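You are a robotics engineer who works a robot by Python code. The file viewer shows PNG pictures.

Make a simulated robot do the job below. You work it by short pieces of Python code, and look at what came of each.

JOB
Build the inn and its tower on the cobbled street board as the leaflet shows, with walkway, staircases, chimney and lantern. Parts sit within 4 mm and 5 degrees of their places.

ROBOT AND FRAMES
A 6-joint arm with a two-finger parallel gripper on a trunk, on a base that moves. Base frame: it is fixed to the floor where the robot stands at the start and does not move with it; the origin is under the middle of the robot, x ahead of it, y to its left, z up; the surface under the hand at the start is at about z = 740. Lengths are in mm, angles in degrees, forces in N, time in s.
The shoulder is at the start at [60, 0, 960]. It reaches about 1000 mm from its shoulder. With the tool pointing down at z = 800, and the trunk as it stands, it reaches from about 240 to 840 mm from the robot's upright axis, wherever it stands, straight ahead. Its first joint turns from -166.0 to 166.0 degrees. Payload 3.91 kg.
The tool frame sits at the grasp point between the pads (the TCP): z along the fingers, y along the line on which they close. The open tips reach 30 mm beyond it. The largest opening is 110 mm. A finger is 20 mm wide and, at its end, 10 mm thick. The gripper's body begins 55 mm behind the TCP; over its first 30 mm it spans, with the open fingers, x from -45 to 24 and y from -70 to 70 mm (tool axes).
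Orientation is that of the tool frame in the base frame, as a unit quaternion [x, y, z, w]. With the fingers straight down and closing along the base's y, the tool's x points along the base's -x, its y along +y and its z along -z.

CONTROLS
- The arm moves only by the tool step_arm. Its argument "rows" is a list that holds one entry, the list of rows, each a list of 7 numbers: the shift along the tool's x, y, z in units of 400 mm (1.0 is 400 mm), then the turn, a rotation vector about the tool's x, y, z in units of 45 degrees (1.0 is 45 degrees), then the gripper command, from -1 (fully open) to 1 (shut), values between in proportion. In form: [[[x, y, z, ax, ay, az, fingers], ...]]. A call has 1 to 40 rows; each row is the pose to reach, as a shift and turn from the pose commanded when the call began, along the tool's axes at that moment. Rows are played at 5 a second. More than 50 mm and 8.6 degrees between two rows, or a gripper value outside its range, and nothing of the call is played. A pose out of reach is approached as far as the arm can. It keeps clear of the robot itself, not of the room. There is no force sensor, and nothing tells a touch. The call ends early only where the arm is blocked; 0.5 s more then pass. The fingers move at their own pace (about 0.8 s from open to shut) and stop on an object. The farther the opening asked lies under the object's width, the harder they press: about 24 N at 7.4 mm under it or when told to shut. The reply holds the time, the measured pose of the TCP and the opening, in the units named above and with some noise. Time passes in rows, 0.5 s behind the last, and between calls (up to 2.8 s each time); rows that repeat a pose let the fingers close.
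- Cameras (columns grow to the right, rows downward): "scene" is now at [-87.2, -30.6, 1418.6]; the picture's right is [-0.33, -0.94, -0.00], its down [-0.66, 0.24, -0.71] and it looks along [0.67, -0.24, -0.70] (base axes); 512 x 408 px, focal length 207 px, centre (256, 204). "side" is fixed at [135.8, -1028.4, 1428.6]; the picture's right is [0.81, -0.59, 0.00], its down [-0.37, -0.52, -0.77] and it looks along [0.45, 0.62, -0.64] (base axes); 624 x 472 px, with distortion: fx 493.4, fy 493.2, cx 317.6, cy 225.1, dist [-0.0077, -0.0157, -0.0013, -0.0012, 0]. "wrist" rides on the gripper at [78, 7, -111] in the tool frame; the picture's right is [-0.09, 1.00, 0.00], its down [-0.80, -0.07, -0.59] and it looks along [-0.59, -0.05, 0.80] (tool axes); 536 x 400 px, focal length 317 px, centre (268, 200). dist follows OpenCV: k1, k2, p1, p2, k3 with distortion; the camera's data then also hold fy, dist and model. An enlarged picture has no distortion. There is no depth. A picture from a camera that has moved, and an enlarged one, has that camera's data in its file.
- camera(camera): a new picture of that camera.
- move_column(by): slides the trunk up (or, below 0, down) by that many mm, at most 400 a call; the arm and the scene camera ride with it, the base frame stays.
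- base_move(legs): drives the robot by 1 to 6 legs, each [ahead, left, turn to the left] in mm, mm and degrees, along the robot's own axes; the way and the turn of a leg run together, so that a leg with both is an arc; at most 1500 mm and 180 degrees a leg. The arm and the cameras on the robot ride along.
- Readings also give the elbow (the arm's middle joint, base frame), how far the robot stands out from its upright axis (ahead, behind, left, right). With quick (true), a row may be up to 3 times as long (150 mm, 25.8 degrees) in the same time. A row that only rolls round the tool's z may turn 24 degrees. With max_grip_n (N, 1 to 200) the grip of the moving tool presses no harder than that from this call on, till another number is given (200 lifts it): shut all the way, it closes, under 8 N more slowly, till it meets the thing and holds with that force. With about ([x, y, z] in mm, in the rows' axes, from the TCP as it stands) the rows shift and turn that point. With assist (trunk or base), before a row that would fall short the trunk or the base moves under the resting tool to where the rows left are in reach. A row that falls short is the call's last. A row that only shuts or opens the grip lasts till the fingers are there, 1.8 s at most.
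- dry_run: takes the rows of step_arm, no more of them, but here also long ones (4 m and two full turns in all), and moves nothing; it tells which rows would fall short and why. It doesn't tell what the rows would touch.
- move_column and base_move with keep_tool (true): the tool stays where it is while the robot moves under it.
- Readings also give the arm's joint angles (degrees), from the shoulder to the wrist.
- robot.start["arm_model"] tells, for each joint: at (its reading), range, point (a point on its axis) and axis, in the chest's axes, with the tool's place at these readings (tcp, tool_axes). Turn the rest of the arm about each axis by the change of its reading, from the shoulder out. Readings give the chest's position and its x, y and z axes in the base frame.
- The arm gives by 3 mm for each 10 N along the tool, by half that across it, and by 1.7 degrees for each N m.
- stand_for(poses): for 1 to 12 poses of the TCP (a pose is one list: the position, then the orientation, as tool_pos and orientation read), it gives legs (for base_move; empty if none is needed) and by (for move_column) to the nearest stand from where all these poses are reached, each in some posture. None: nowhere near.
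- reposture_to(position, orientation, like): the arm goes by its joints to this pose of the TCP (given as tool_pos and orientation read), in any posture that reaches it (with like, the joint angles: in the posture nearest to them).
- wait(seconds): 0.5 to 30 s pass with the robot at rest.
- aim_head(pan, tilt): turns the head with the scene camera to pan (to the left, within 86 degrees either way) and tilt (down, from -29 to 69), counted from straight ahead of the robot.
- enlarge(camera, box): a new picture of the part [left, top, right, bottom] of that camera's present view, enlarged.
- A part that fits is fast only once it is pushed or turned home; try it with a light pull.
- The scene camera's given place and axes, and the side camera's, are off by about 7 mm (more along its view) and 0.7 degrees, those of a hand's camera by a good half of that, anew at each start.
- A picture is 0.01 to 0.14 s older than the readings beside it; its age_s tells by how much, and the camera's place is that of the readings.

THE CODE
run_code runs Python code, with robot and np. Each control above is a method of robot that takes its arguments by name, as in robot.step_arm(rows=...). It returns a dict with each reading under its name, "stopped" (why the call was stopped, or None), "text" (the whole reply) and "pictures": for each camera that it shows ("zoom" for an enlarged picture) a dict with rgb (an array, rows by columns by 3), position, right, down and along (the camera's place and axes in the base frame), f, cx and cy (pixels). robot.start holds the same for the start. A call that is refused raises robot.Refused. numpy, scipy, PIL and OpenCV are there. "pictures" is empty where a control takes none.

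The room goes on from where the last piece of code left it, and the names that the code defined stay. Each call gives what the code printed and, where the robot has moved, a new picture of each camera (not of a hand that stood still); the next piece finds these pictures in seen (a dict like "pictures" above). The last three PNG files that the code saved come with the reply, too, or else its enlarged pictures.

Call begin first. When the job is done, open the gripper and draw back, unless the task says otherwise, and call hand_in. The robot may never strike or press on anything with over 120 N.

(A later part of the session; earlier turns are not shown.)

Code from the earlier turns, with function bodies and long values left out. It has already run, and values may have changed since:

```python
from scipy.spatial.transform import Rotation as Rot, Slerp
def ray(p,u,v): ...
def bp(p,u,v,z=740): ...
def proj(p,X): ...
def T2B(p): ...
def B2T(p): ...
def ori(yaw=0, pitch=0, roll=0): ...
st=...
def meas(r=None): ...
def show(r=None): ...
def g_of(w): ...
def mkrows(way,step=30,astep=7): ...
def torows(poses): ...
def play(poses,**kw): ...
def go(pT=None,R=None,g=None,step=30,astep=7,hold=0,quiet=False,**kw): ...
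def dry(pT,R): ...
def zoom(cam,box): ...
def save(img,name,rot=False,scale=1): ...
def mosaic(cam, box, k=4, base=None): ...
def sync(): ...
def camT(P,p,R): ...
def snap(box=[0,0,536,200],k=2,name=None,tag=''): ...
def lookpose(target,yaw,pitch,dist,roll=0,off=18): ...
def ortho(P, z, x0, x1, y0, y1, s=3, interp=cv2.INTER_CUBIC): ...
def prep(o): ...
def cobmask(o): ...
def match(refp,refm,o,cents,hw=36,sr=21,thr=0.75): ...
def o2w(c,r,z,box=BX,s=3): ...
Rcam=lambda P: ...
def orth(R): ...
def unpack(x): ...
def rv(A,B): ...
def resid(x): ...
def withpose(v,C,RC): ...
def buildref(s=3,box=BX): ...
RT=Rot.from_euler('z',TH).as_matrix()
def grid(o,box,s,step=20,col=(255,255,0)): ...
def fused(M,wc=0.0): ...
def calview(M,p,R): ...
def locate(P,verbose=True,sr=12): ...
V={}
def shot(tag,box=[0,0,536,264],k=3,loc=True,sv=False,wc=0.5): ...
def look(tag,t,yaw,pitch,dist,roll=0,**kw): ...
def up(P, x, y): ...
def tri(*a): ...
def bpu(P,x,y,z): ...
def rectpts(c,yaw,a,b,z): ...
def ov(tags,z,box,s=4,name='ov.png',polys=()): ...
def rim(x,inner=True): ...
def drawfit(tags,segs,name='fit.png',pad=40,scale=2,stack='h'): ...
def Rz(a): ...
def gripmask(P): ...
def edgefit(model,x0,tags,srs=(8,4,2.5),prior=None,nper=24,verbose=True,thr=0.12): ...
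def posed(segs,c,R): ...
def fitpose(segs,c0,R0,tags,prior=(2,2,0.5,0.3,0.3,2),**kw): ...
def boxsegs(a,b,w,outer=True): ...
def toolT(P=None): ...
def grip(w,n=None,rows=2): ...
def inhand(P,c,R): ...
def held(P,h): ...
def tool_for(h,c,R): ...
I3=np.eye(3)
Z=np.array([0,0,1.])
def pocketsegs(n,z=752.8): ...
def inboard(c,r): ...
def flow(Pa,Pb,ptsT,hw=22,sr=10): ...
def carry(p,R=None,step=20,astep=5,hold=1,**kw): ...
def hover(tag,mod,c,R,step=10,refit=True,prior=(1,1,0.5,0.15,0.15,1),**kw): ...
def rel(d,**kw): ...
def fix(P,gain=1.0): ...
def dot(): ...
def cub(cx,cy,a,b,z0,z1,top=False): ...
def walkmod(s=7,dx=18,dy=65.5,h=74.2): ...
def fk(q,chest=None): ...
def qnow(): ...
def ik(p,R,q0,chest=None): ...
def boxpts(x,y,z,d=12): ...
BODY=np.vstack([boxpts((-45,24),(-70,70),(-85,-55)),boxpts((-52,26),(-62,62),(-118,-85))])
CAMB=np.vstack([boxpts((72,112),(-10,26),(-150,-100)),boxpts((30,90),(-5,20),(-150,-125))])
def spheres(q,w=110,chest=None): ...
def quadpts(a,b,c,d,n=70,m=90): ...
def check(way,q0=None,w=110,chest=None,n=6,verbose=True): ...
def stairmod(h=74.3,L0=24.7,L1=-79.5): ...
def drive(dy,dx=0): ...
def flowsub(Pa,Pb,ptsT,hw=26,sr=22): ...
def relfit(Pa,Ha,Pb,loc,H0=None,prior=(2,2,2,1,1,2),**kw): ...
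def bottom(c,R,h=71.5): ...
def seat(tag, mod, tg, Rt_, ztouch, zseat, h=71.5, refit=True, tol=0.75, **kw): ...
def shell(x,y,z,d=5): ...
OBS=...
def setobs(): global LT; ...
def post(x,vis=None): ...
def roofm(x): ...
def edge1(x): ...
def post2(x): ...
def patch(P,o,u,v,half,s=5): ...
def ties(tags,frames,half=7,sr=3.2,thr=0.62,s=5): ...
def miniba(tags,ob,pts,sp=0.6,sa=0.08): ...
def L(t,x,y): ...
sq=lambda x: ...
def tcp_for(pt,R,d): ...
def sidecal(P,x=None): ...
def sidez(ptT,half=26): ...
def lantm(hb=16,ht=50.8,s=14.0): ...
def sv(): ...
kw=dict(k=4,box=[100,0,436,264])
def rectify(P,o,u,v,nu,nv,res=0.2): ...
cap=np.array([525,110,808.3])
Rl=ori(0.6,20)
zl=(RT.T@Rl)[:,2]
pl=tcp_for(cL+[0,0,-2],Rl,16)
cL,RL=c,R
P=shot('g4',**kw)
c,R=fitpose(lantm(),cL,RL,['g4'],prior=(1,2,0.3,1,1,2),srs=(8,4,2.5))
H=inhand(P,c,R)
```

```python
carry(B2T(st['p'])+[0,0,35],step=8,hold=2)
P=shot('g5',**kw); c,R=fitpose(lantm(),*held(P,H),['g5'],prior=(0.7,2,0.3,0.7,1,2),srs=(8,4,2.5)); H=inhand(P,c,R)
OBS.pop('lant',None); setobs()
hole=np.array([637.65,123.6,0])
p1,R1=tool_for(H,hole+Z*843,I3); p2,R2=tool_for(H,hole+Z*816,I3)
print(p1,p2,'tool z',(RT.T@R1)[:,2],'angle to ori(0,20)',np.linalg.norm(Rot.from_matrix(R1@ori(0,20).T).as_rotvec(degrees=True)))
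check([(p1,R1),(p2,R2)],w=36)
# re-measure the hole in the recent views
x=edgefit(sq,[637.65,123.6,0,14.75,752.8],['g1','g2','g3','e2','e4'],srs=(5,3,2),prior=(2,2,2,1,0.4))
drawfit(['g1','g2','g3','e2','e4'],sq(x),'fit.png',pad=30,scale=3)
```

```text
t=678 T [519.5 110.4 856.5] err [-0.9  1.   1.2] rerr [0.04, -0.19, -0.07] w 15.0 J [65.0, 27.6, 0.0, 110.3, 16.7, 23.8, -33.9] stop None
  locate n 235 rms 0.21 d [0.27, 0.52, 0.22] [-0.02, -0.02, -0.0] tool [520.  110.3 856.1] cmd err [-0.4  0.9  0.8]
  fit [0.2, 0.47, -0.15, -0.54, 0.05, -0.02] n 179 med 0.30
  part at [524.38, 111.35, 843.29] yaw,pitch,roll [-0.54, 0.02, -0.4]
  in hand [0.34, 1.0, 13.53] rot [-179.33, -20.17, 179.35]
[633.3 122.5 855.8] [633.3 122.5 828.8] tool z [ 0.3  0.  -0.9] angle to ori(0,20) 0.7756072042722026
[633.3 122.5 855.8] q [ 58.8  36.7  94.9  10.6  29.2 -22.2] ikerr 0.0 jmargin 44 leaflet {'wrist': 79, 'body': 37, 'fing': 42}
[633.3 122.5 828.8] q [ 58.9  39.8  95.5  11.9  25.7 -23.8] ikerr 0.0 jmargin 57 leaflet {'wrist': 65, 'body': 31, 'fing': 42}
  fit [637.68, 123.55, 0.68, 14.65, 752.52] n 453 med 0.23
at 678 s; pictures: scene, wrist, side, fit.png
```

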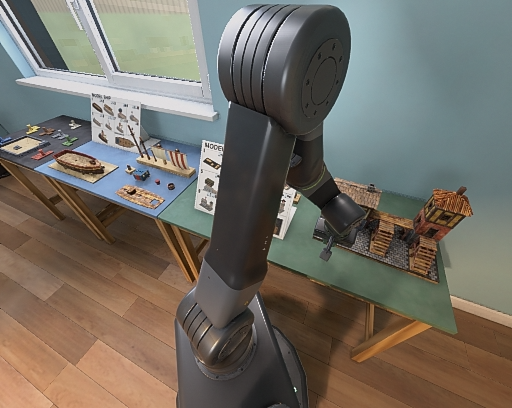

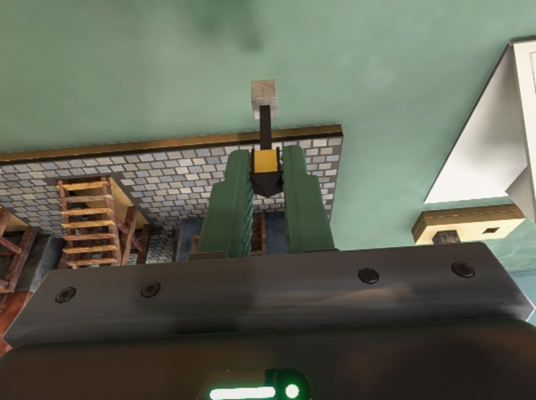

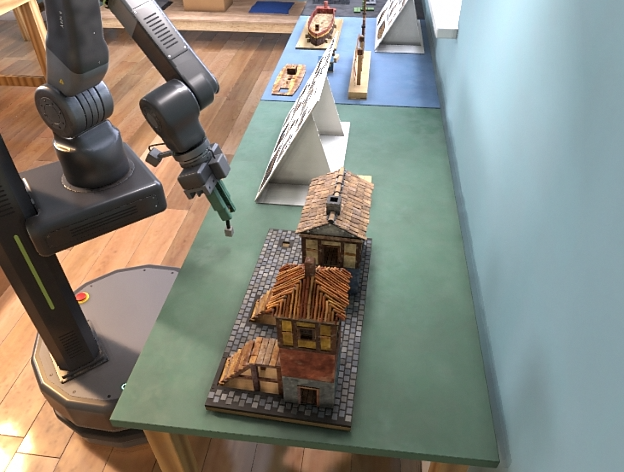

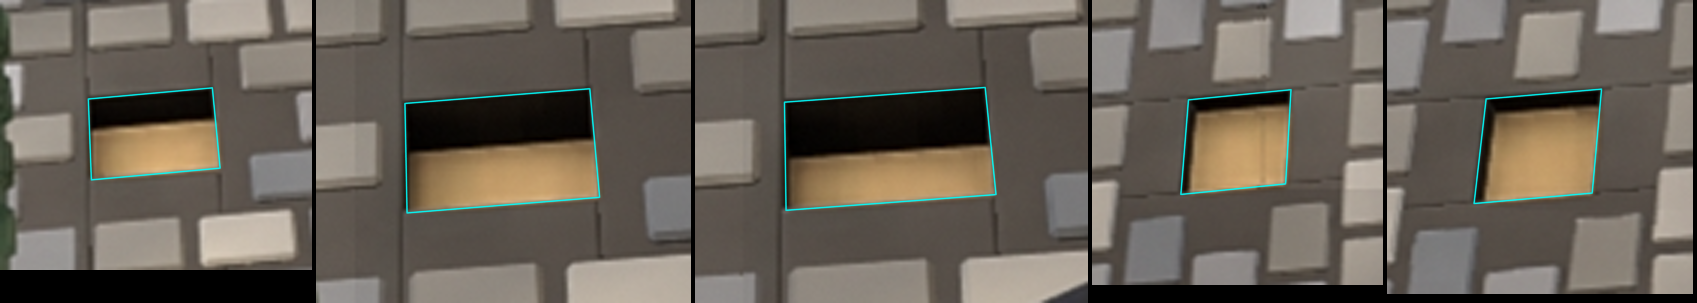

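```python
fix(P,0.5); hole=np.array([637.68,123.55,0])
carry(*tool_for(H,[600,120,843],I3),step=15,quiet=True)
carry(*tool_for(H,hole+Z*843,I3),step=8,quiet=True)
P,c,R=hover('g6',lantm(),hole+Z*830,I3,step=4,prior=(0.7,1,0.3,0.3,0.15,1),**kw)
print('bottom',bottom(c,R,70.3)-hole)
drawfit(['g6'],list(posed(lantm(),c,R))+list(sq([637.68,123.55,0,14.7,752.6])),'fit.png',pad=100,scale=1.3)
Sz=sidez([637.7,123.5,780],18); Sz['rot']=False; save(Sz['rgb'],'sz.png',scale=2)
```

```text
locate n 281 rms 0.36 d [0.14, 0.56, 0.09] [-0.06, -0.05, 0.03] tool [633.2 123.6 842.8] cmd err [-0.1  1.2 -0. ]
  part at [637.19, 125.0, 830.37] yaw,pitch,roll [-2.9, -0.32, -0.67]
  -> g6 off target [-0.49, 1.45, 0.37] rot [-0.67, -0.3, -2.9] meas err [-0.5  1.3 -0.2] w 15.0
bottom [ -0.1   0.6 760.1]
at 682 s; pictures: scene, wrist, side, fit.png, sz.png
```

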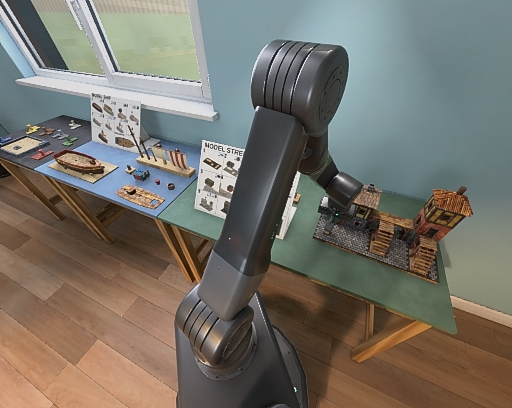

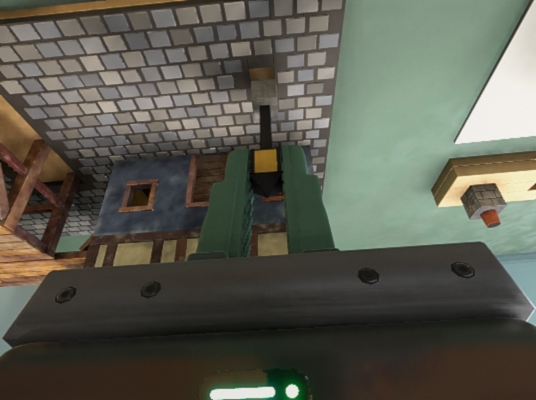

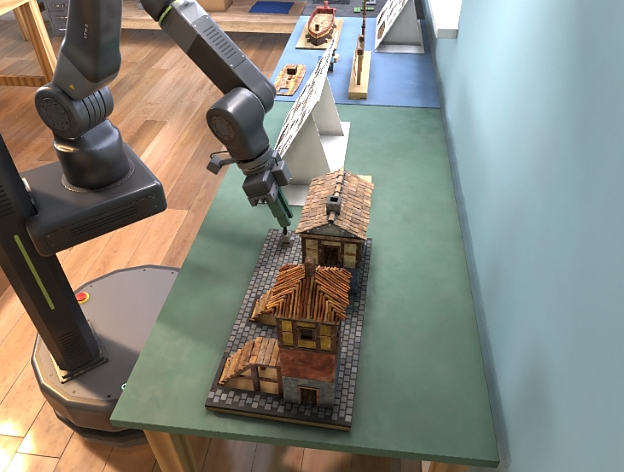

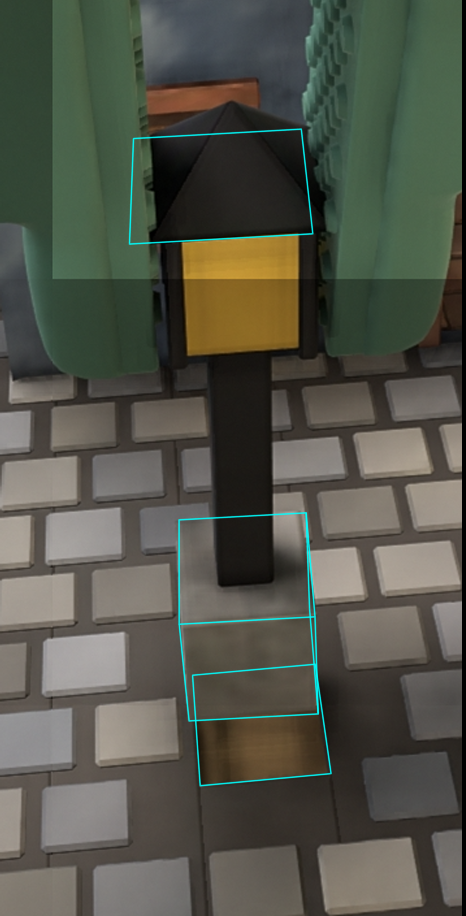

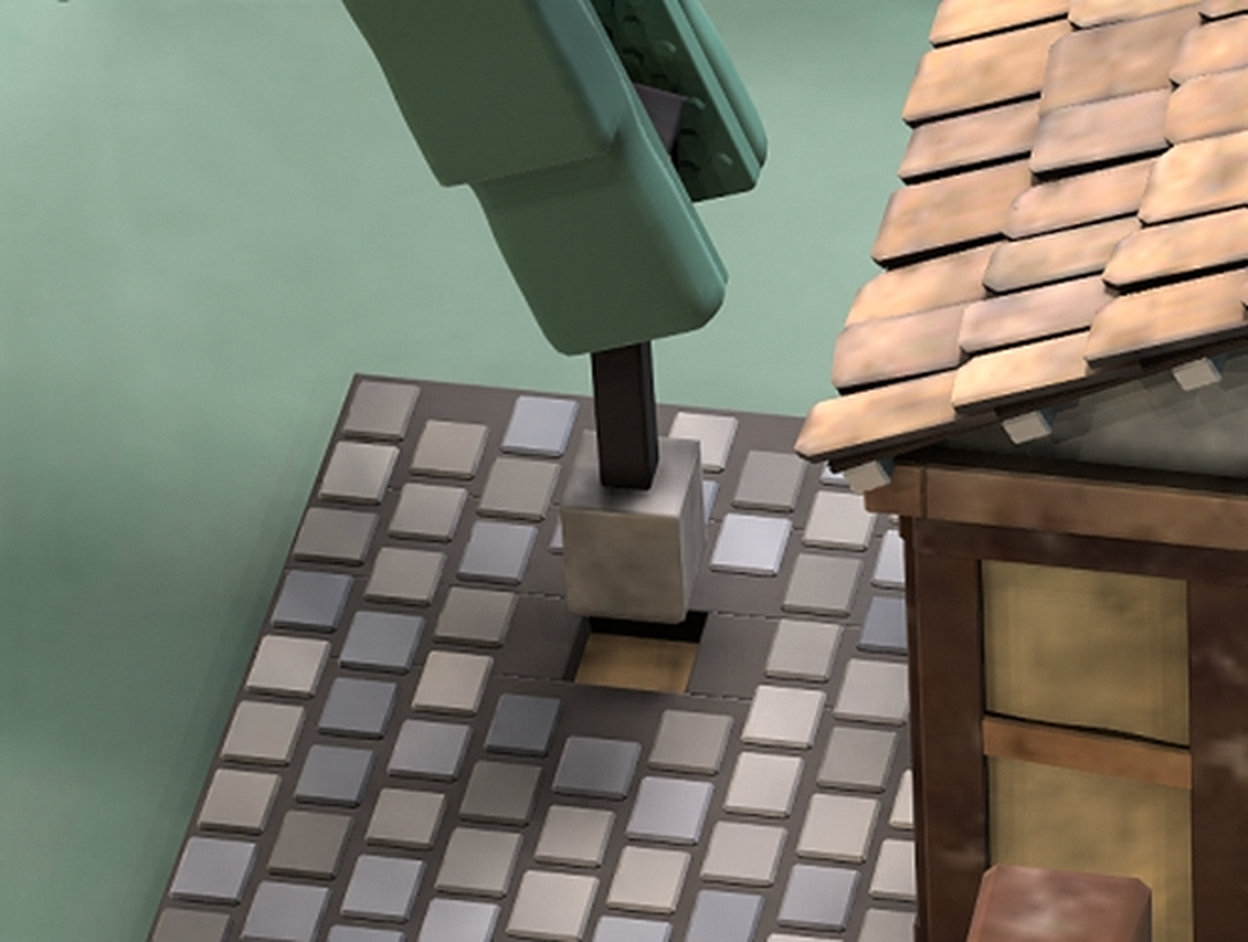

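```python
LM=lantm(); LM2=LM[[1]+list(range(4,len(LM)))]
c,R=fitpose(LM2,np.array([525.29,110.3,807.9]),Rz(0.15),['g4'],prior=(1,1,0.2,0.5,0.2,0.5),srs=(4,2.5)); Hg4=inhand(V['g4'],c,R)
c,R=fitpose(LM2,*held(V['g5'],Hg4),['g5'],prior=(0.5,0.5,0.2,0.3,0.2,0.5),srs=(4,2.5)); H=inhand(V['g5'],c,R)
c,R=held(V['g6'],H); print(c,Rot.from_matrix(R).as_euler('ZYX',degrees=True),'bottom',bottom(c,R,70.3)-hole)
drawfit(['g6'],list(posed(LM2,c,R))+list(sq([637.68,123.55,0,14.7,752.6])),'fit.png',pad=100,scale=1.3)
# side view: hole and foot
xh=edgefit(lambda x:sq([637.68+x[0],123.55+x[1],0,14.7,752.6]),[0,0],[Sz],srs=(8,4,2.5),prior=(3,3))
qb=rectpts([0,0],0,14,14,-50.8); q2=rectpts([0,0],0,14,14,-66.8)
FS=np.array([(qb[i],qb[(i+1)%4]) for i in range(4)]+[(q2[2],q2[3]),(q2[3],q2[0]),(qb[2],q2[2]),(qb[3],q2[3]),(qb[0],q2[0])])
xf=edgefit(lambda x:posed(FS,c+[x[0],x[1],0],R),xh,[Sz],srs=(6,4,2.5),prior=(3,3))
print('foot rel. to model',xf-xh)
drawfit([Sz],list(posed(FS,c+[xf[0],xf[1],0],R))+list(sq([637.68+xh[0],123.55+xh[1],0,14.7,752.6])),'sz.png',pad=40,scale=4)
```

```text
fit [-0.07, 0.02, 0.14, 0.21, -0.03, -0.44] n 155 med 0.28
  part at [525.22, 110.32, 808.04] yaw,pitch,roll [-0.29, -0.03, 0.21]
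  in hand [0.44, 0.45, 13.39] rot [-179.58, -20.14, -179.94]
  fit [0.1, 0.13, -0.07, -0.16, 0.02, 0.01] n 172 med 0.23
  part at [524.34, 110.93, 843.32] yaw,pitch,roll [-0.3, 0.0, 0.08]
  in hand [0.37, 0.58, 13.48] rot [-179.59, -20.16, 179.91]
[637.6 124.3 830. ] [ 0.2 -0.3  0.3] bottom [  0.3   1.  759.7]
  fit [-0.16, 0.09] n 72 med 0.22
  fit [0.38, -0.44] n 171 med 0.42
foot rel. to model [ 0.5 -0.5]
at 682 s; pictures: fit.png, sz.png
```

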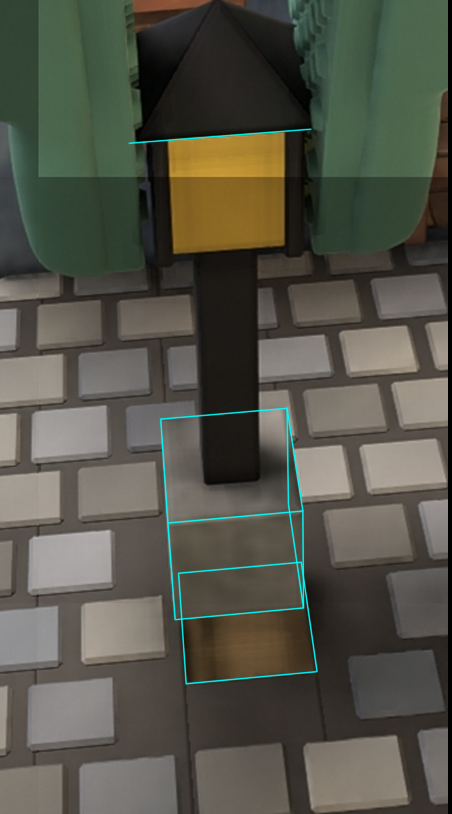

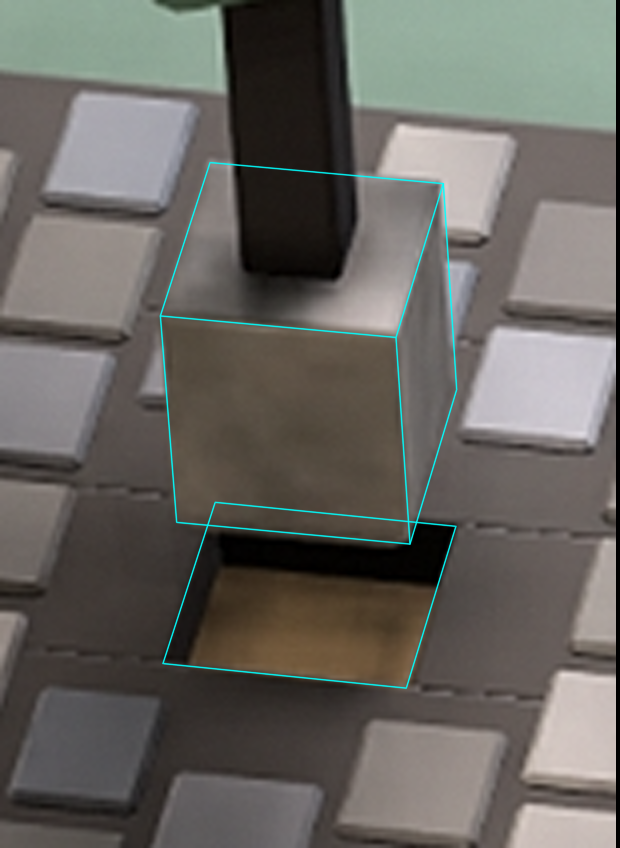

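```python
H=inhand(V['g6'],c+[0.45,0,-0.35],R); fix(V['g6'],0.7)
for k in range(4):
    P,c,R=hover('g7',None,hole+Z*(824.8-0.2*k),I3,step=2,refit=False,**kw); e=(bottom(c,R,68)-hole)[:2]; fix(P,0.5); print('   bottom off',np.round(e,2).tolist())
    if np.abs(e).max()<0.45: break
P,c,R=hover('g8',None,hole+Z*820.6,I3,step=2,refit=False,**kw); print('   bottom off',np.round((bottom(c,R,68)-hole)[:2],2).tolist())
c2,R2=fitpose(LM2,c,R,['g8'],prior=(0.5,0.5,0.5,0.3,0.5,0.5),srs=(4,2.5))
drawfit(['g8'],list(posed(LM2,c,R)),'fit.png',pad=100,scale=1.3)
Sz=sidez([637.7,123.5,770],14); Sz['rot']=False; save(Sz['rgb'],'sz.png',scale=1.5)
```

```text
in hand [0.07, 0.57, 13.97] rot [-179.59, -20.16, 179.91]
  locate n 276 rms 0.40 d [-0.57, 0.06, -0.3] [-0.08, 0.05, -0.03] tool [633.2 122.9 838.4] cmd err [ 0.3 -0.1  0.4]
  -> g7 off target [0.25, -0.05, 0.43] rot [0.05, 0.16, 0.23] meas err [ 1.2 -0.3  0.9] w 15.0
   bottom off [0.06, 0.01]
  locate n 266 rms 0.42 d [-0.35, 0.2, 0.51] [-0.08, 0.01, -0.04] tool [633.  123.4 834.9] cmd err [0.1 0.4 1.1]
  -> g8 off target [0.02, 0.45, 1.1] rot [0.06, 0.17, 0.23] meas err [-0.4  0.3  1. ] w 15.0
   bottom off [-0.18, 0.52]
  fit [-0.56, 0.06, 0.45, -0.07, 0.01, -0.52] n 174 med 0.31
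  part at [637.14, 124.06, 822.15] yaw,pitch,roll [-0.29, 0.18, -0.01]
at 684 s; pictures: scene, wrist, side, fit.png, sz.png
```

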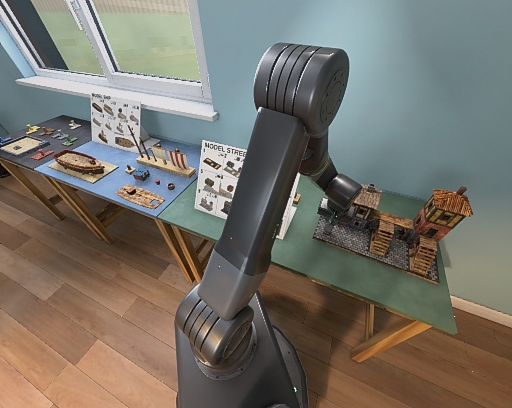

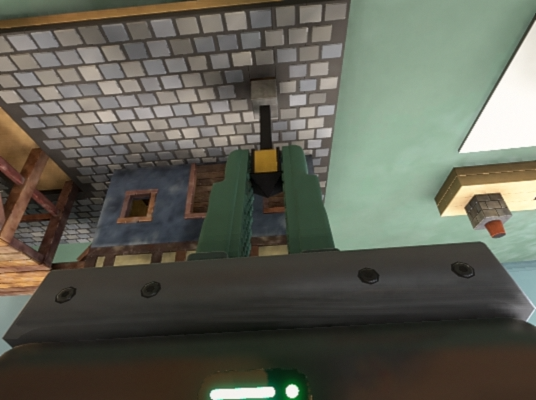

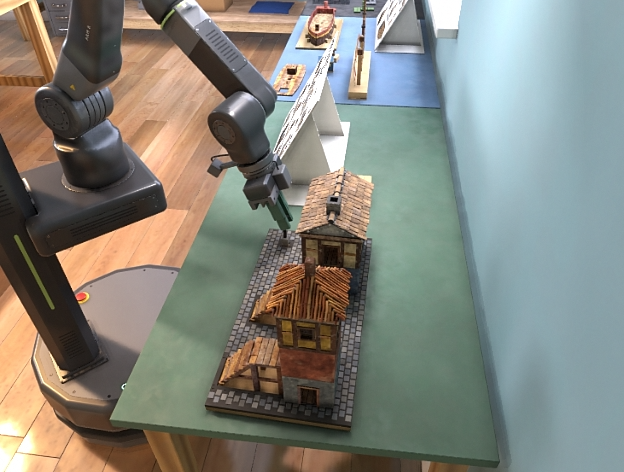

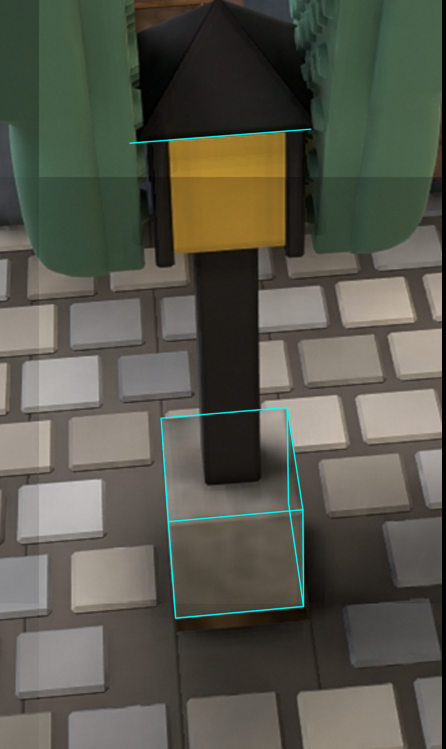

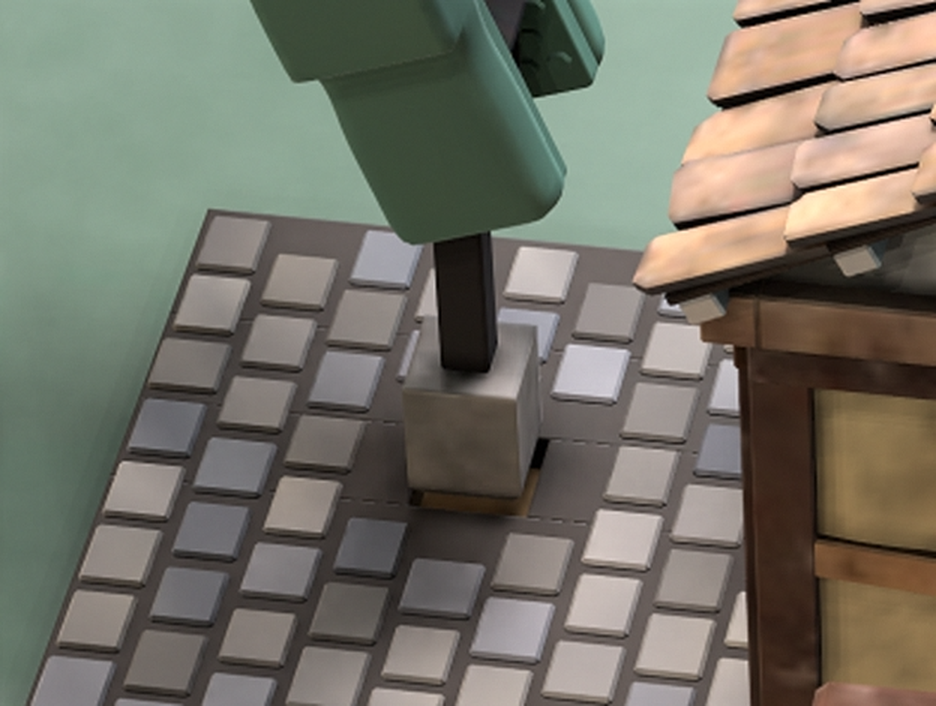

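```python
P,c,R=hover('g9',None,hole+[0.1,-0.4,818.6],I3,step=1,refit=False,**kw); print('   z',c[2],'bottom off',np.round((bottom(c,R,68)-hole)[:2],2).tolist())
if c[2]<820.3:
    P,c,R=hover('g10',None,hole+[0.1,-0.4,816.4],I3,step=1,refit=False,**kw); print('   z',c[2],'bottom off',np.round((bottom(c,R,68)-hole)[:2],2).tolist())
c2,R2=fitpose(LM2,c,R,[P],prior=(0.5,0.5,0.5,0.3,0.5,0.5),srs=(4,2.5))
drawfit([P],list(posed(LM2,c,R)),'fit.png',pad=100,scale=1.3)
Sz=sidez([637.7,123.5,770],14); Sz['rot']=False; save(Sz['rgb'],'sz.png',scale=1.5)
```

```text
locate n 254 rms 0.41 d [-0.02, -0.1, -0.85] [-0.0, -0.01, -0.05] tool [633.8 122.5 831.7] cmd err [ 0.8 -0.1 -0. ]
  -> g9 off target [0.72, -0.02, -0.02] rot [0.09, 0.19, 0.23] meas err [0.6 0.5 1.4] w 15.0
   z 818.5838167881789 bottom off [0.6, -0.31]
  locate n 253 rms 0.39 d [-0.4, -0.95, 0.12] [-0.05, 0.08, -0.02] tool [633.8 123.  829.7] cmd err [0.8 0.5 0.2]
  -> g10 off target [0.73, 0.52, 0.15] rot [0.05, 0.19, 0.23] meas err [0.1 1.8 0.4] w 15.0
   z 816.5477047142302 bottom off [0.6, 0.18]
  fit [-0.78, 0.01, 0.59, 0.05, 0.33, -0.37] n 150 med 0.26
  part at [637.73, 123.68, 817.14] yaw,pitch,roll [-0.14, 0.52, 0.1]
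at 687 s; pictures: scene, wrist, side, fit.png, sz.png
```

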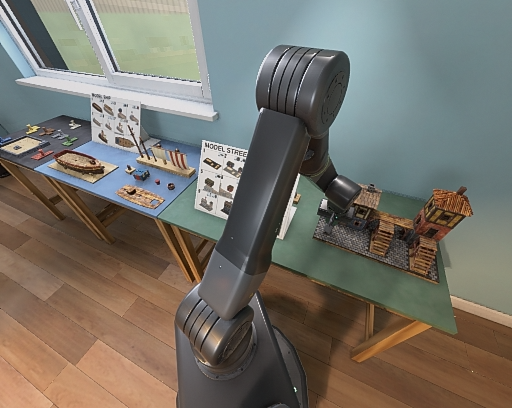

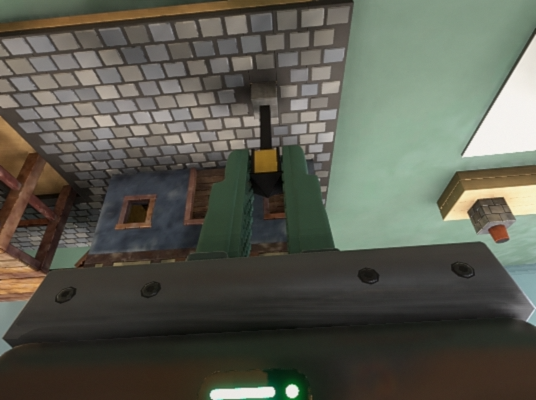

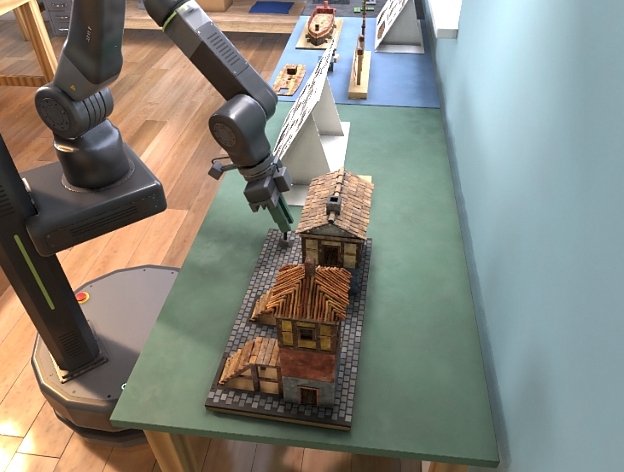

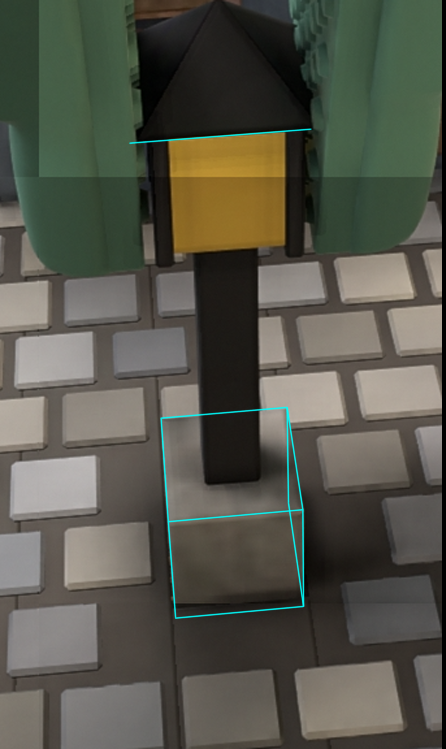

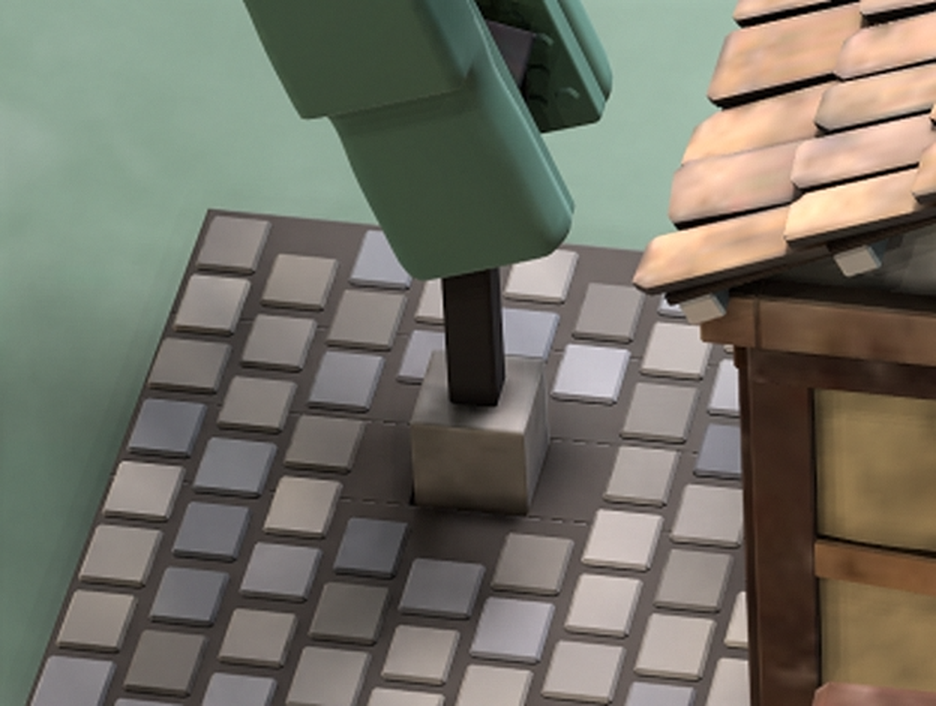

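```python
P,c,R=hover('g11',None,hole+[0.0,-0.4,814.4],I3,step=1,refit=False,**kw); print('   z',c[2],'bottom off',np.round((bottom(c,R,68)-hole)[:2],2).tolist())
c2,R2=fitpose(LM2[:5],c,R,[P],prior=(0.5,0.5,0.5,0.3,0.5,0.5),srs=(4,2.5))
drawfit([P],list(posed(LM2,c,R)),'fit.png',pad=100,scale=1.3)
Sz=sidez([637.7,123.5,770],14); Sz['rot']=False; save(Sz['rgb'],'sz.png',scale=1.5)
```

```text
locate n 253 rms 0.42 d [0.48, 0.03, 0.56] [0.07, 0.03, 0.13] tool [633.9 122.3 829.3] cmd err [ 1.  -0.3  1.8]
  -> g11 off target [0.94, -0.21, 1.76] rot [0.15, 0.29, 0.19] meas err [0.3 1.1 2. ] w 15.0
   z 816.1596927478215 bottom off [0.6, -0.44]
  fit [-0.39, 0.04, 0.26, 0.06, 0.48, -0.2] n 86 med 0.21
  part at [638.24, 122.98, 816.42] yaw,pitch,roll [-0.01, 0.77, 0.21]
at 688 s; pictures: scene, wrist, side, fit.png, sz.png
```

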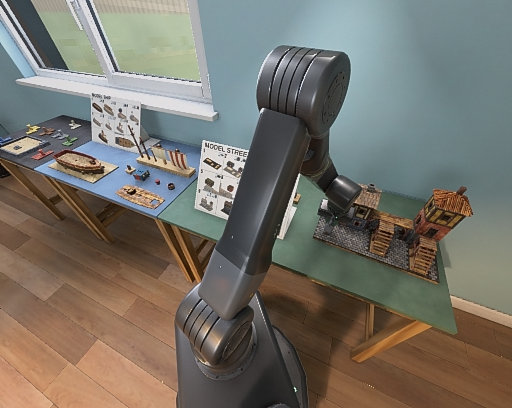

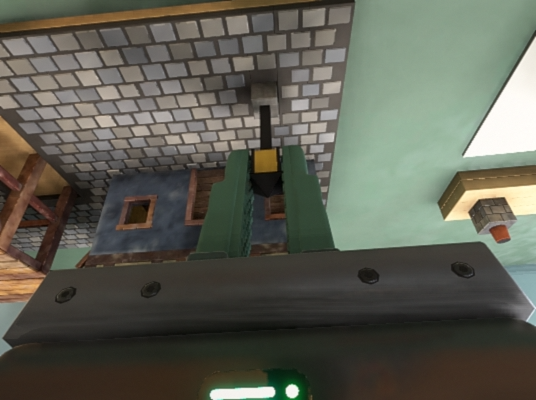

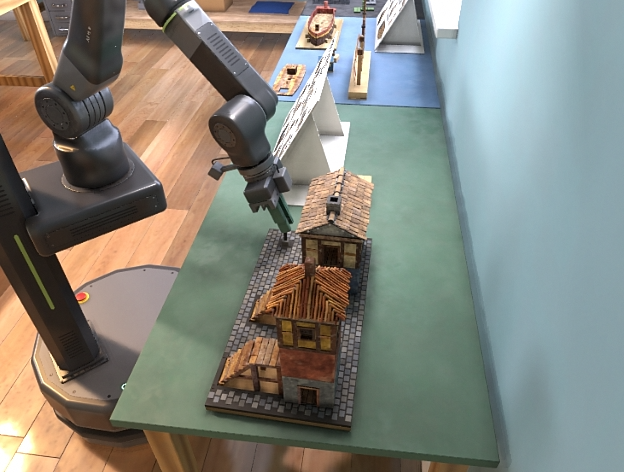

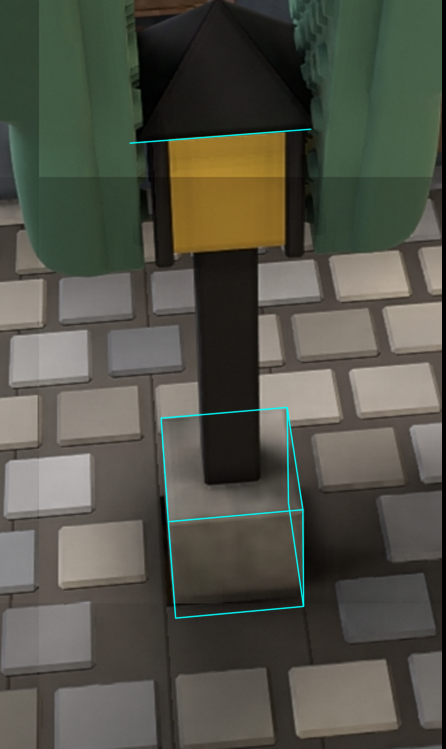

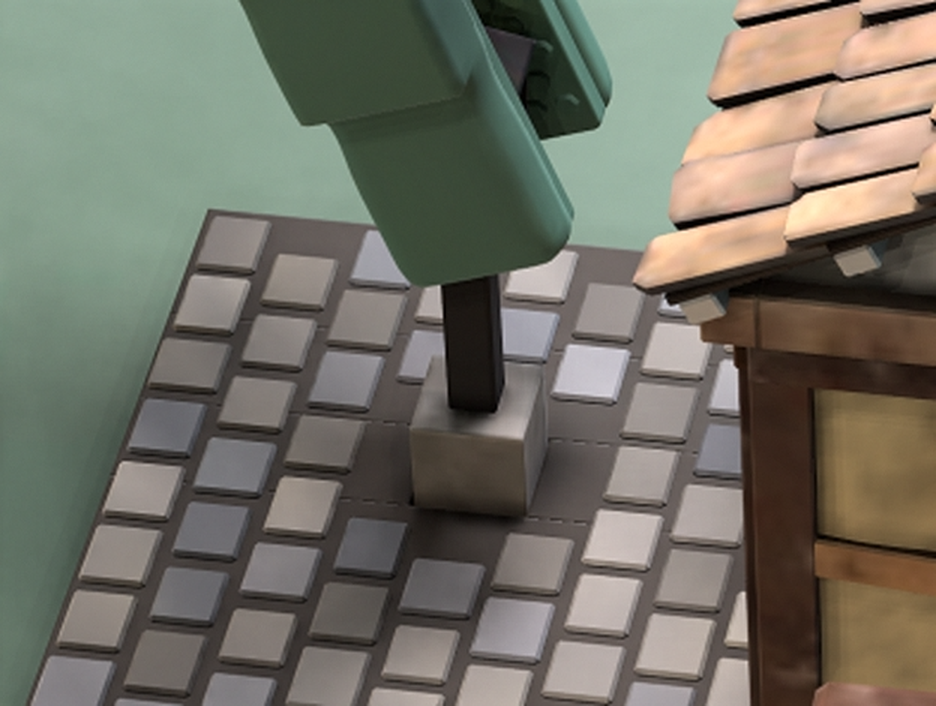

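```python
carry(B2T(st['p'])+[-0.3,0.2,1.4],step=1,hold=1)
grip(22,rows=2); grip(38,rows=2)
zl=(RT.T@st['R'])[:,2]; p0=B2T(st['p'])
check([(p0-zl*45,st['R']),(p0-zl*90,st['R'])],w=38)
go(p0-zl*45,step=8,hold=2); P=shot('g12',**kw)
c,R=fitpose(LM[:8],np.array([637.7,123.5,816.3]),I3,['g12'],prior=(1,1,0.5,0.7,0.7,2),srs=(6,4,2.5))
drawfit([P],list(posed(LM[:8],c,R)),'fit.png',pad=120,scale=1.3)
Sz=sidez([637.7,123.5,790],18); Sz['rot']=False; save(Sz['rgb'],'sz.png',scale=1.5)
```

```text
t=688 T [633.7 122.7 828.9] err [ 1. -0. -0.] rerr [0.23, 0.06, 0.18] w 15.0 J [58.6, 39.4, 0.0, 95.8, 11.0, 25.5, -22.8] stop None
t=690 T [633.7 122.9 829.8] err [1.  0.1 0.9] rerr [0.23, 0.06, 0.18] w 21.8 J [58.6, 39.4, 0.0, 95.9, 11.0, 25.4, -22.8] stop None
t=690 T [632.4 122.9 829.3] err [-0.2  0.1  0.4] rerr [0.16, 0.16, 0.28] w 37.8 J [58.6, 39.4, 0.0, 95.9, 11.0, 25.6, -22.8] stop None
[617.1 122.7 871.2] q [ 59.   33.6  97.3   9.5  29.8 -21.3] ikerr 0.0 jmargin 55 leaflet {'wrist': 72, 'body': 35, 'fing': 46}
[601.6 122.6 913.4] q [ 59.5  27.7  97.8   8.4  35.3 -20.5] ikerr 0.0 jmargin 54 leaflet {'body': 66, 'fing': 61}
t=692 T [617.3 122.7 869.9] err [ 0.2  0.  -1.3] rerr [0.12, 0.02, 0.16] w 37.8 J [59.0, 33.4, 0.0, 97.2, 9.7, 30.2, -21.6] stop None
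  locate n 341 rms 0.32 d [-0.24, 0.18, 0.27] [-0.05, -0.03, 0.1] tool [617.3 122.8 870.6] cmd err [ 0.2  0.1 -0.6]
  fit [0.07, 0.07, 0.12, -0.15, 0.05, 0.51] n 147 med 0.19
  part at [637.77, 123.57, 816.42] yaw,pitch,roll [0.51, 0.05, -0.15]
at 692 s; pictures: scene, wrist, side, fit.png, sz.png
```

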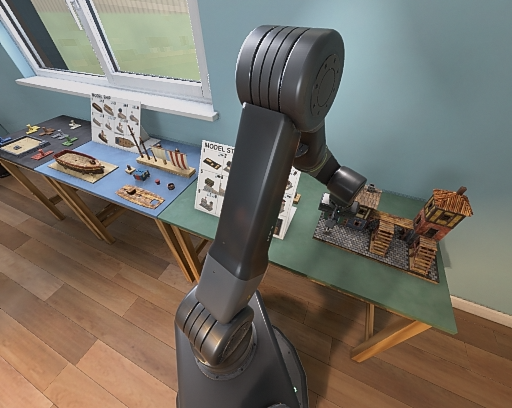

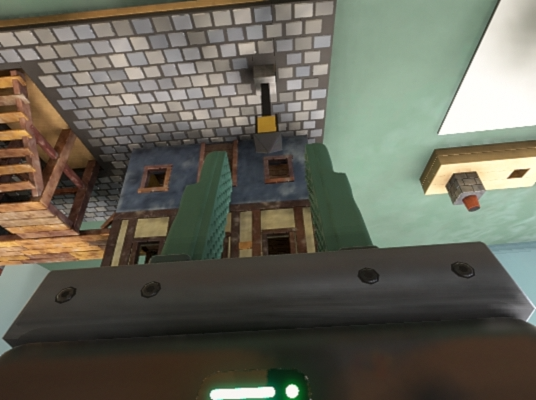

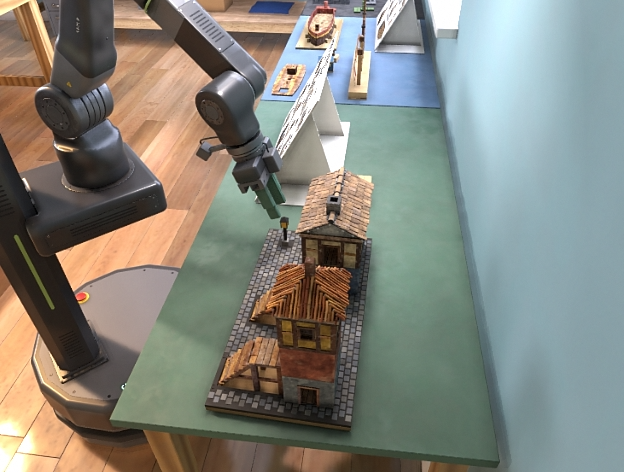

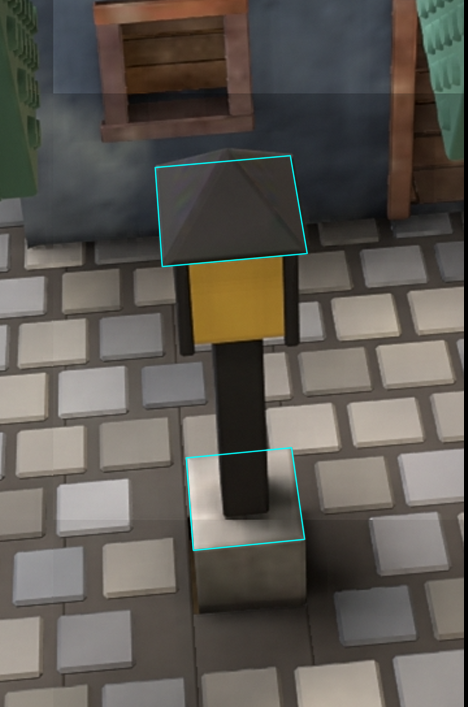

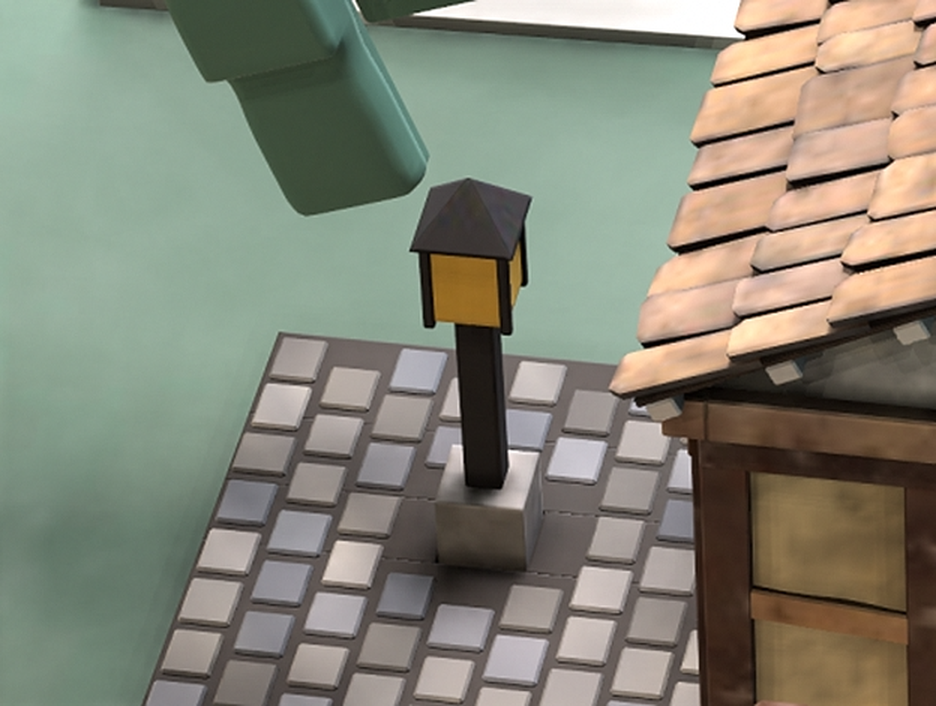

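```python
OBS['lant']=shell((629,646),(115,132),(752,826)); setobs()
check([(p0-zl*110,st['R']),([590,90,1000],ori(0,5))],w=38)
go(p0-zl*110,step=20,quiet=True); go([590,90,1000],ori(0,5),hold=1)
r=robot.move_column(by=160); print(r['text']); st['last']=r; sync(); print(B2T(st['p']))
```

```text
[594.7 122.6 932.2] q [ 59.8  25.1  97.7   8.   37.8 -20.2] ikerr 0.0 jmargin 54 leaflet {'body': 69, 'fing': 30}
[ 590   90 1000] q [ 62.1  25.6  83.    1.5  66.5 -17.1] ikerr 0.0 jmargin 48 leaflet {'fing': 77}
t=694 T [ 590.2   89.9 1000.5] err [ 0.2 -0.1  0.5] rerr [0.16, -0.15, 0.06] w 37.8 J [62.1, 25.3, 0.0, 83.1, 1.8, 66.5, -17.3] stop None
clock: 697.0
tool_pos: [479.5, -355.4, 1159.3]
orientation: [0.384, 0.922, -0.017, 0.043]
gripper_width: 37.8
joint angles: [62.1, 25.3, 0.0, 83.2, 1.8, 66.4, -17.4]
elbow: [369.3, -25.9, 1527.0]
trunk travel left (down, up): [-534.0, 6.0]
robot x, y, heading: [244.4, 98.4, 0.0]
stands out: [327.0, 280.0, 280.0, 508.0]
chest position: [244.6, 97.0, 1118.4]
chest axes: [[1.0, 0.0043, -0.0001], [-0.0043, 1.0, 0.0013], [0.0001, -0.0013, 1.0]]
head pan, tilt: [-19.5, 44.7]
[ 589.9   90.6 1159.3]
at 697 s; pictures: scene, wrist, side
```

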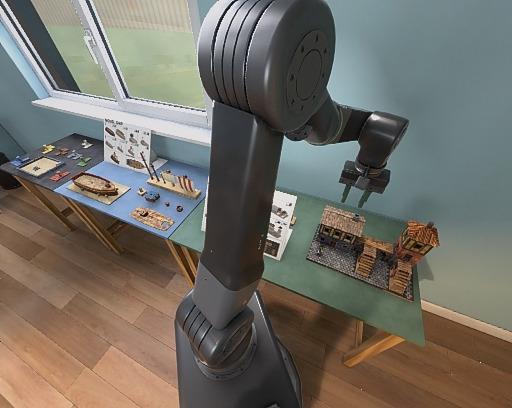

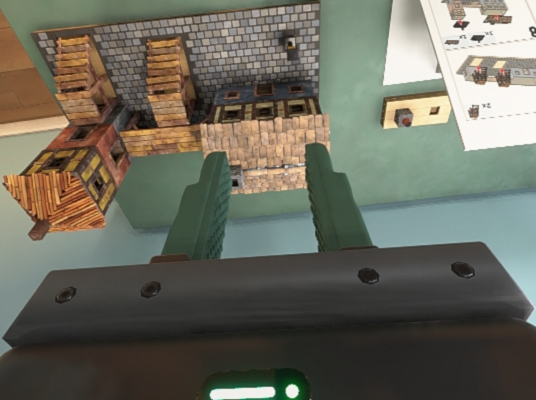

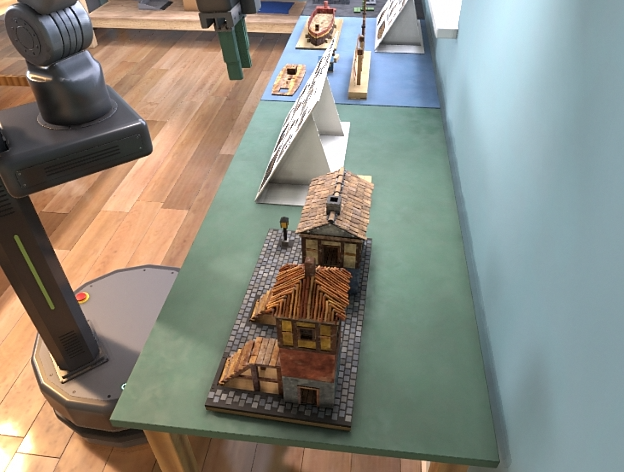

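```python
print({k:(np.round(v.min(0)).tolist(),np.round(v.max(0)).tolist()) for k,v in OBS.items()})
print(np.round(BODY.min(0)),np.round(BODY.max(0)),np.round(CAMB.min(0)),np.round(CAMB.max(0)))
ch=np.array([771.55,309.15,795])
cp=np.array(st['last']['chest position']); cRm=np.array(st['last']['chest axes']).T
for dy in (0,-100,-180):
  for psi in (-88.7,91.3):
    chest=(cp+RT@np.array([0,dy,0]),cRm); print('dy',dy,'psi',psi)
    q,e=ik(T2B([771,250,1120]),ori(psi,0),np.array([75,40,50,0,88,-16-psi]),chest)
    check([(ch+[0,0,150],ori(psi,0)),(ch,ori(psi,0))],q0=q,chest=chest,w=44)
```

```text
{'leaf': ([519.0, 269.0, 740.0], [714.0, 693.0, 1008.0]), 'inn': ([696.0, 2.0, 753.0], [800.0, 155.0, 886.0]), 'tower': ([708.0, -230.0, 753.0], [786.0, -151.0, 952.0]), 'walk': ([725.0, -150.0, 753.0], [771.0, 0.0, 822.0]), 'st1': ([660.0, -86.0, 753.0], [723.0, -37.0, 822.0]), 'st2': ([645.0, -216.0, 753.0], [707.0, -166.0, 822.0]), 'wall': ([985.0, -330.0, 740.0], [1030.0, 800.0, 1300.0]), 'troof': ([700.0, -236.0, 950.0], [792.0, -144.0, 1016.0]), 'iroof': ([689.0, -5.0, 888.0], [812.0, 161.0, 948.0]), 'lant': ([629.0, 115.0, 752.0], [646.0, 132.0, 826.0])}
[ -52.  -70. -118.] [ 26.  70. -55.] [  30.  -10. -150.] [ 112.   26. -100.]
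dy 0 psi -88.7
[771.5 309.1 945. ] q [37.4 59.2 62.4 -0.  58.3 96.8] ikerr 0.0 jmargin 40 leaflet {'wrist': 65, 'body': 17, 'cam': 86, 'fing': 48}
[771.5 309.1 795. ] q [37.4 73.9 60.  -0.  46.1 96.8] ikerr 0.0 jmargin 44 leaflet {'fore': 0, 'wrist': 32, 'body': 16, 'cam': 77, 'fing': 51}
dy 0 psi 91.3
[771.5 309.1 945. ] q [ 37.4  59.2  62.4  -0.   58.4 -83.1] ikerr 0.0 jmargin 40 leaflet {'wrist': 65, 'body': 17, 'cam': 81, 'fing': 48}
[771.5 309.1 795. ] q [ 37.4  73.9  59.9  -0.   46.1 -83.1] ikerr 0.0 jmargin 44 leaflet {'fore': 0, 'wrist': 32, 'body': 16, 'cam': 35, 'fing': 51}
dy -100 psi -88.7
[771.5 309.1 945. ] q [ 28.5  60.5  59.6  -0.   59.9 105.7] ikerr 0.0 jmargin 40 leaflet {'wrist': 65, 'body': 17, 'cam': 86, 'fing': 48}
[771.5 309.1 795. ] q [ 28.5  75.   57.2  -0.   47.9 105.7] ikerr 0.0 jmargin 43 leaflet {'fore': -3, 'wrist': 26, 'body': 16, 'cam': 77, 'fing': 51}
dy -100 psi 91.3
[771.5 309.1 945. ] q [ 28.5  60.5  59.6  -0.   59.9 -74.3] ikerr 0.0 jmargin 40 leaflet {'wrist': 65, 'body': 17, 'cam': 81, 'fing': 48}
[771.5 309.1 795. ] q [ 28.5  75.   57.1  -0.   47.9 -74.3] ikerr 0.0 jmargin 43 leaflet {'fore': -3, 'wrist': 26, 'body': 16, 'cam': 35, 'fing': 51}
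dy -180 psi -88.7
[771.5 309.1 945. ] q [ 21.8  62.8  54.6  -0.   62.6 112.4] ikerr 0.0 jmargin 38 leaflet {'wrist': 65, 'body': 17, 'cam': 86, 'fing': 48}
[771.5 309.1 795. ] q [ 21.9  76.9  52.   -0.   51.1 112.4] ikerr 0.0 jmargin 41 leaflet {'fore': -7, 'wrist': 22, 'body': 16, 'cam': 77, 'fing': 51}
dy -180 psi 91.3
[771.5 309.1 945. ] q [ 21.8  62.8  54.6  -0.   62.6 -67.6] ikerr 0.0 jmargin 38 leaflet {'wrist': 65, 'body': 17, 'cam': 81, 'fing': 48}
[771.5 309.1 795. ] q [ 21.9  76.9  52.   -0.   51.1 -67.6] ikerr 0.0 jmargin 41 leaflet {'fore': -7, 'wrist': 22, 'body': 16, 'cam': 35, 'fing': 51}
at 697 s; pictures: none, as the robot has not moved
```

```python
Rc=ori(-88.7,0)
way=[([700,180,1160],Rc),([792,309,1100],Rc),([792,309,900],Rc),([780,309,860],Rc)]
check(way,w=44)
go(way[0][0],Rc,g=g_of(44),quiet=True); go(way[1][0],Rc,quiet=True); go(way[2][0],Rc,step=20,hold=2)
P=shot('h1'); save(P['rgb'],'h1.png',True)
Sz=sidez([720,300,1000],45); save(Sz['rgb'],'sz.png',scale=1.5)
```

```text
[ 700  180 1160] q [49.6 37.3 65.1 -0.  77.6 84.6] ikerr 0.0 jmargin 37 leaflet {}
[ 792  309 1100] q [37.7 51.  50.9 -0.  78.1 96.6] ikerr 0.0 jmargin 37 leaflet {}
[792 309 900] q [37.7 65.4 57.6 -0.  57.  96.6] ikerr 0.0 jmargin 41 leaflet {'fore': 86, 'wrist': 66, 'body': 36, 'fing': 70}
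[780 309 860] q [37.5 68.  60.1 -0.  52.  96.7] ikerr 0.0 jmargin 50 leaflet {'fore': 49, 'wrist': 53, 'body': 39, 'cam': 86, 'fing': 71}
t=705 T [789.6 308.5 899.7] err [-2.4 -0.5 -0.3] rerr [-0.19, 0.45, -0.12] w 43.7 J [37.7, 65.0, 0.0, 58.5, -0.2, 56.8, 96.7] stop None
  locate n 38 rms 0.15 d [-1.06, -0.69, -0.96] [-0.0, -0.0, -0.03] tool [789.1 306.9 898.1] cmd err [-2.9 -2.1 -1.9]
at 705 s; pictures: scene, wrist, side, h1.png, sz.png
```

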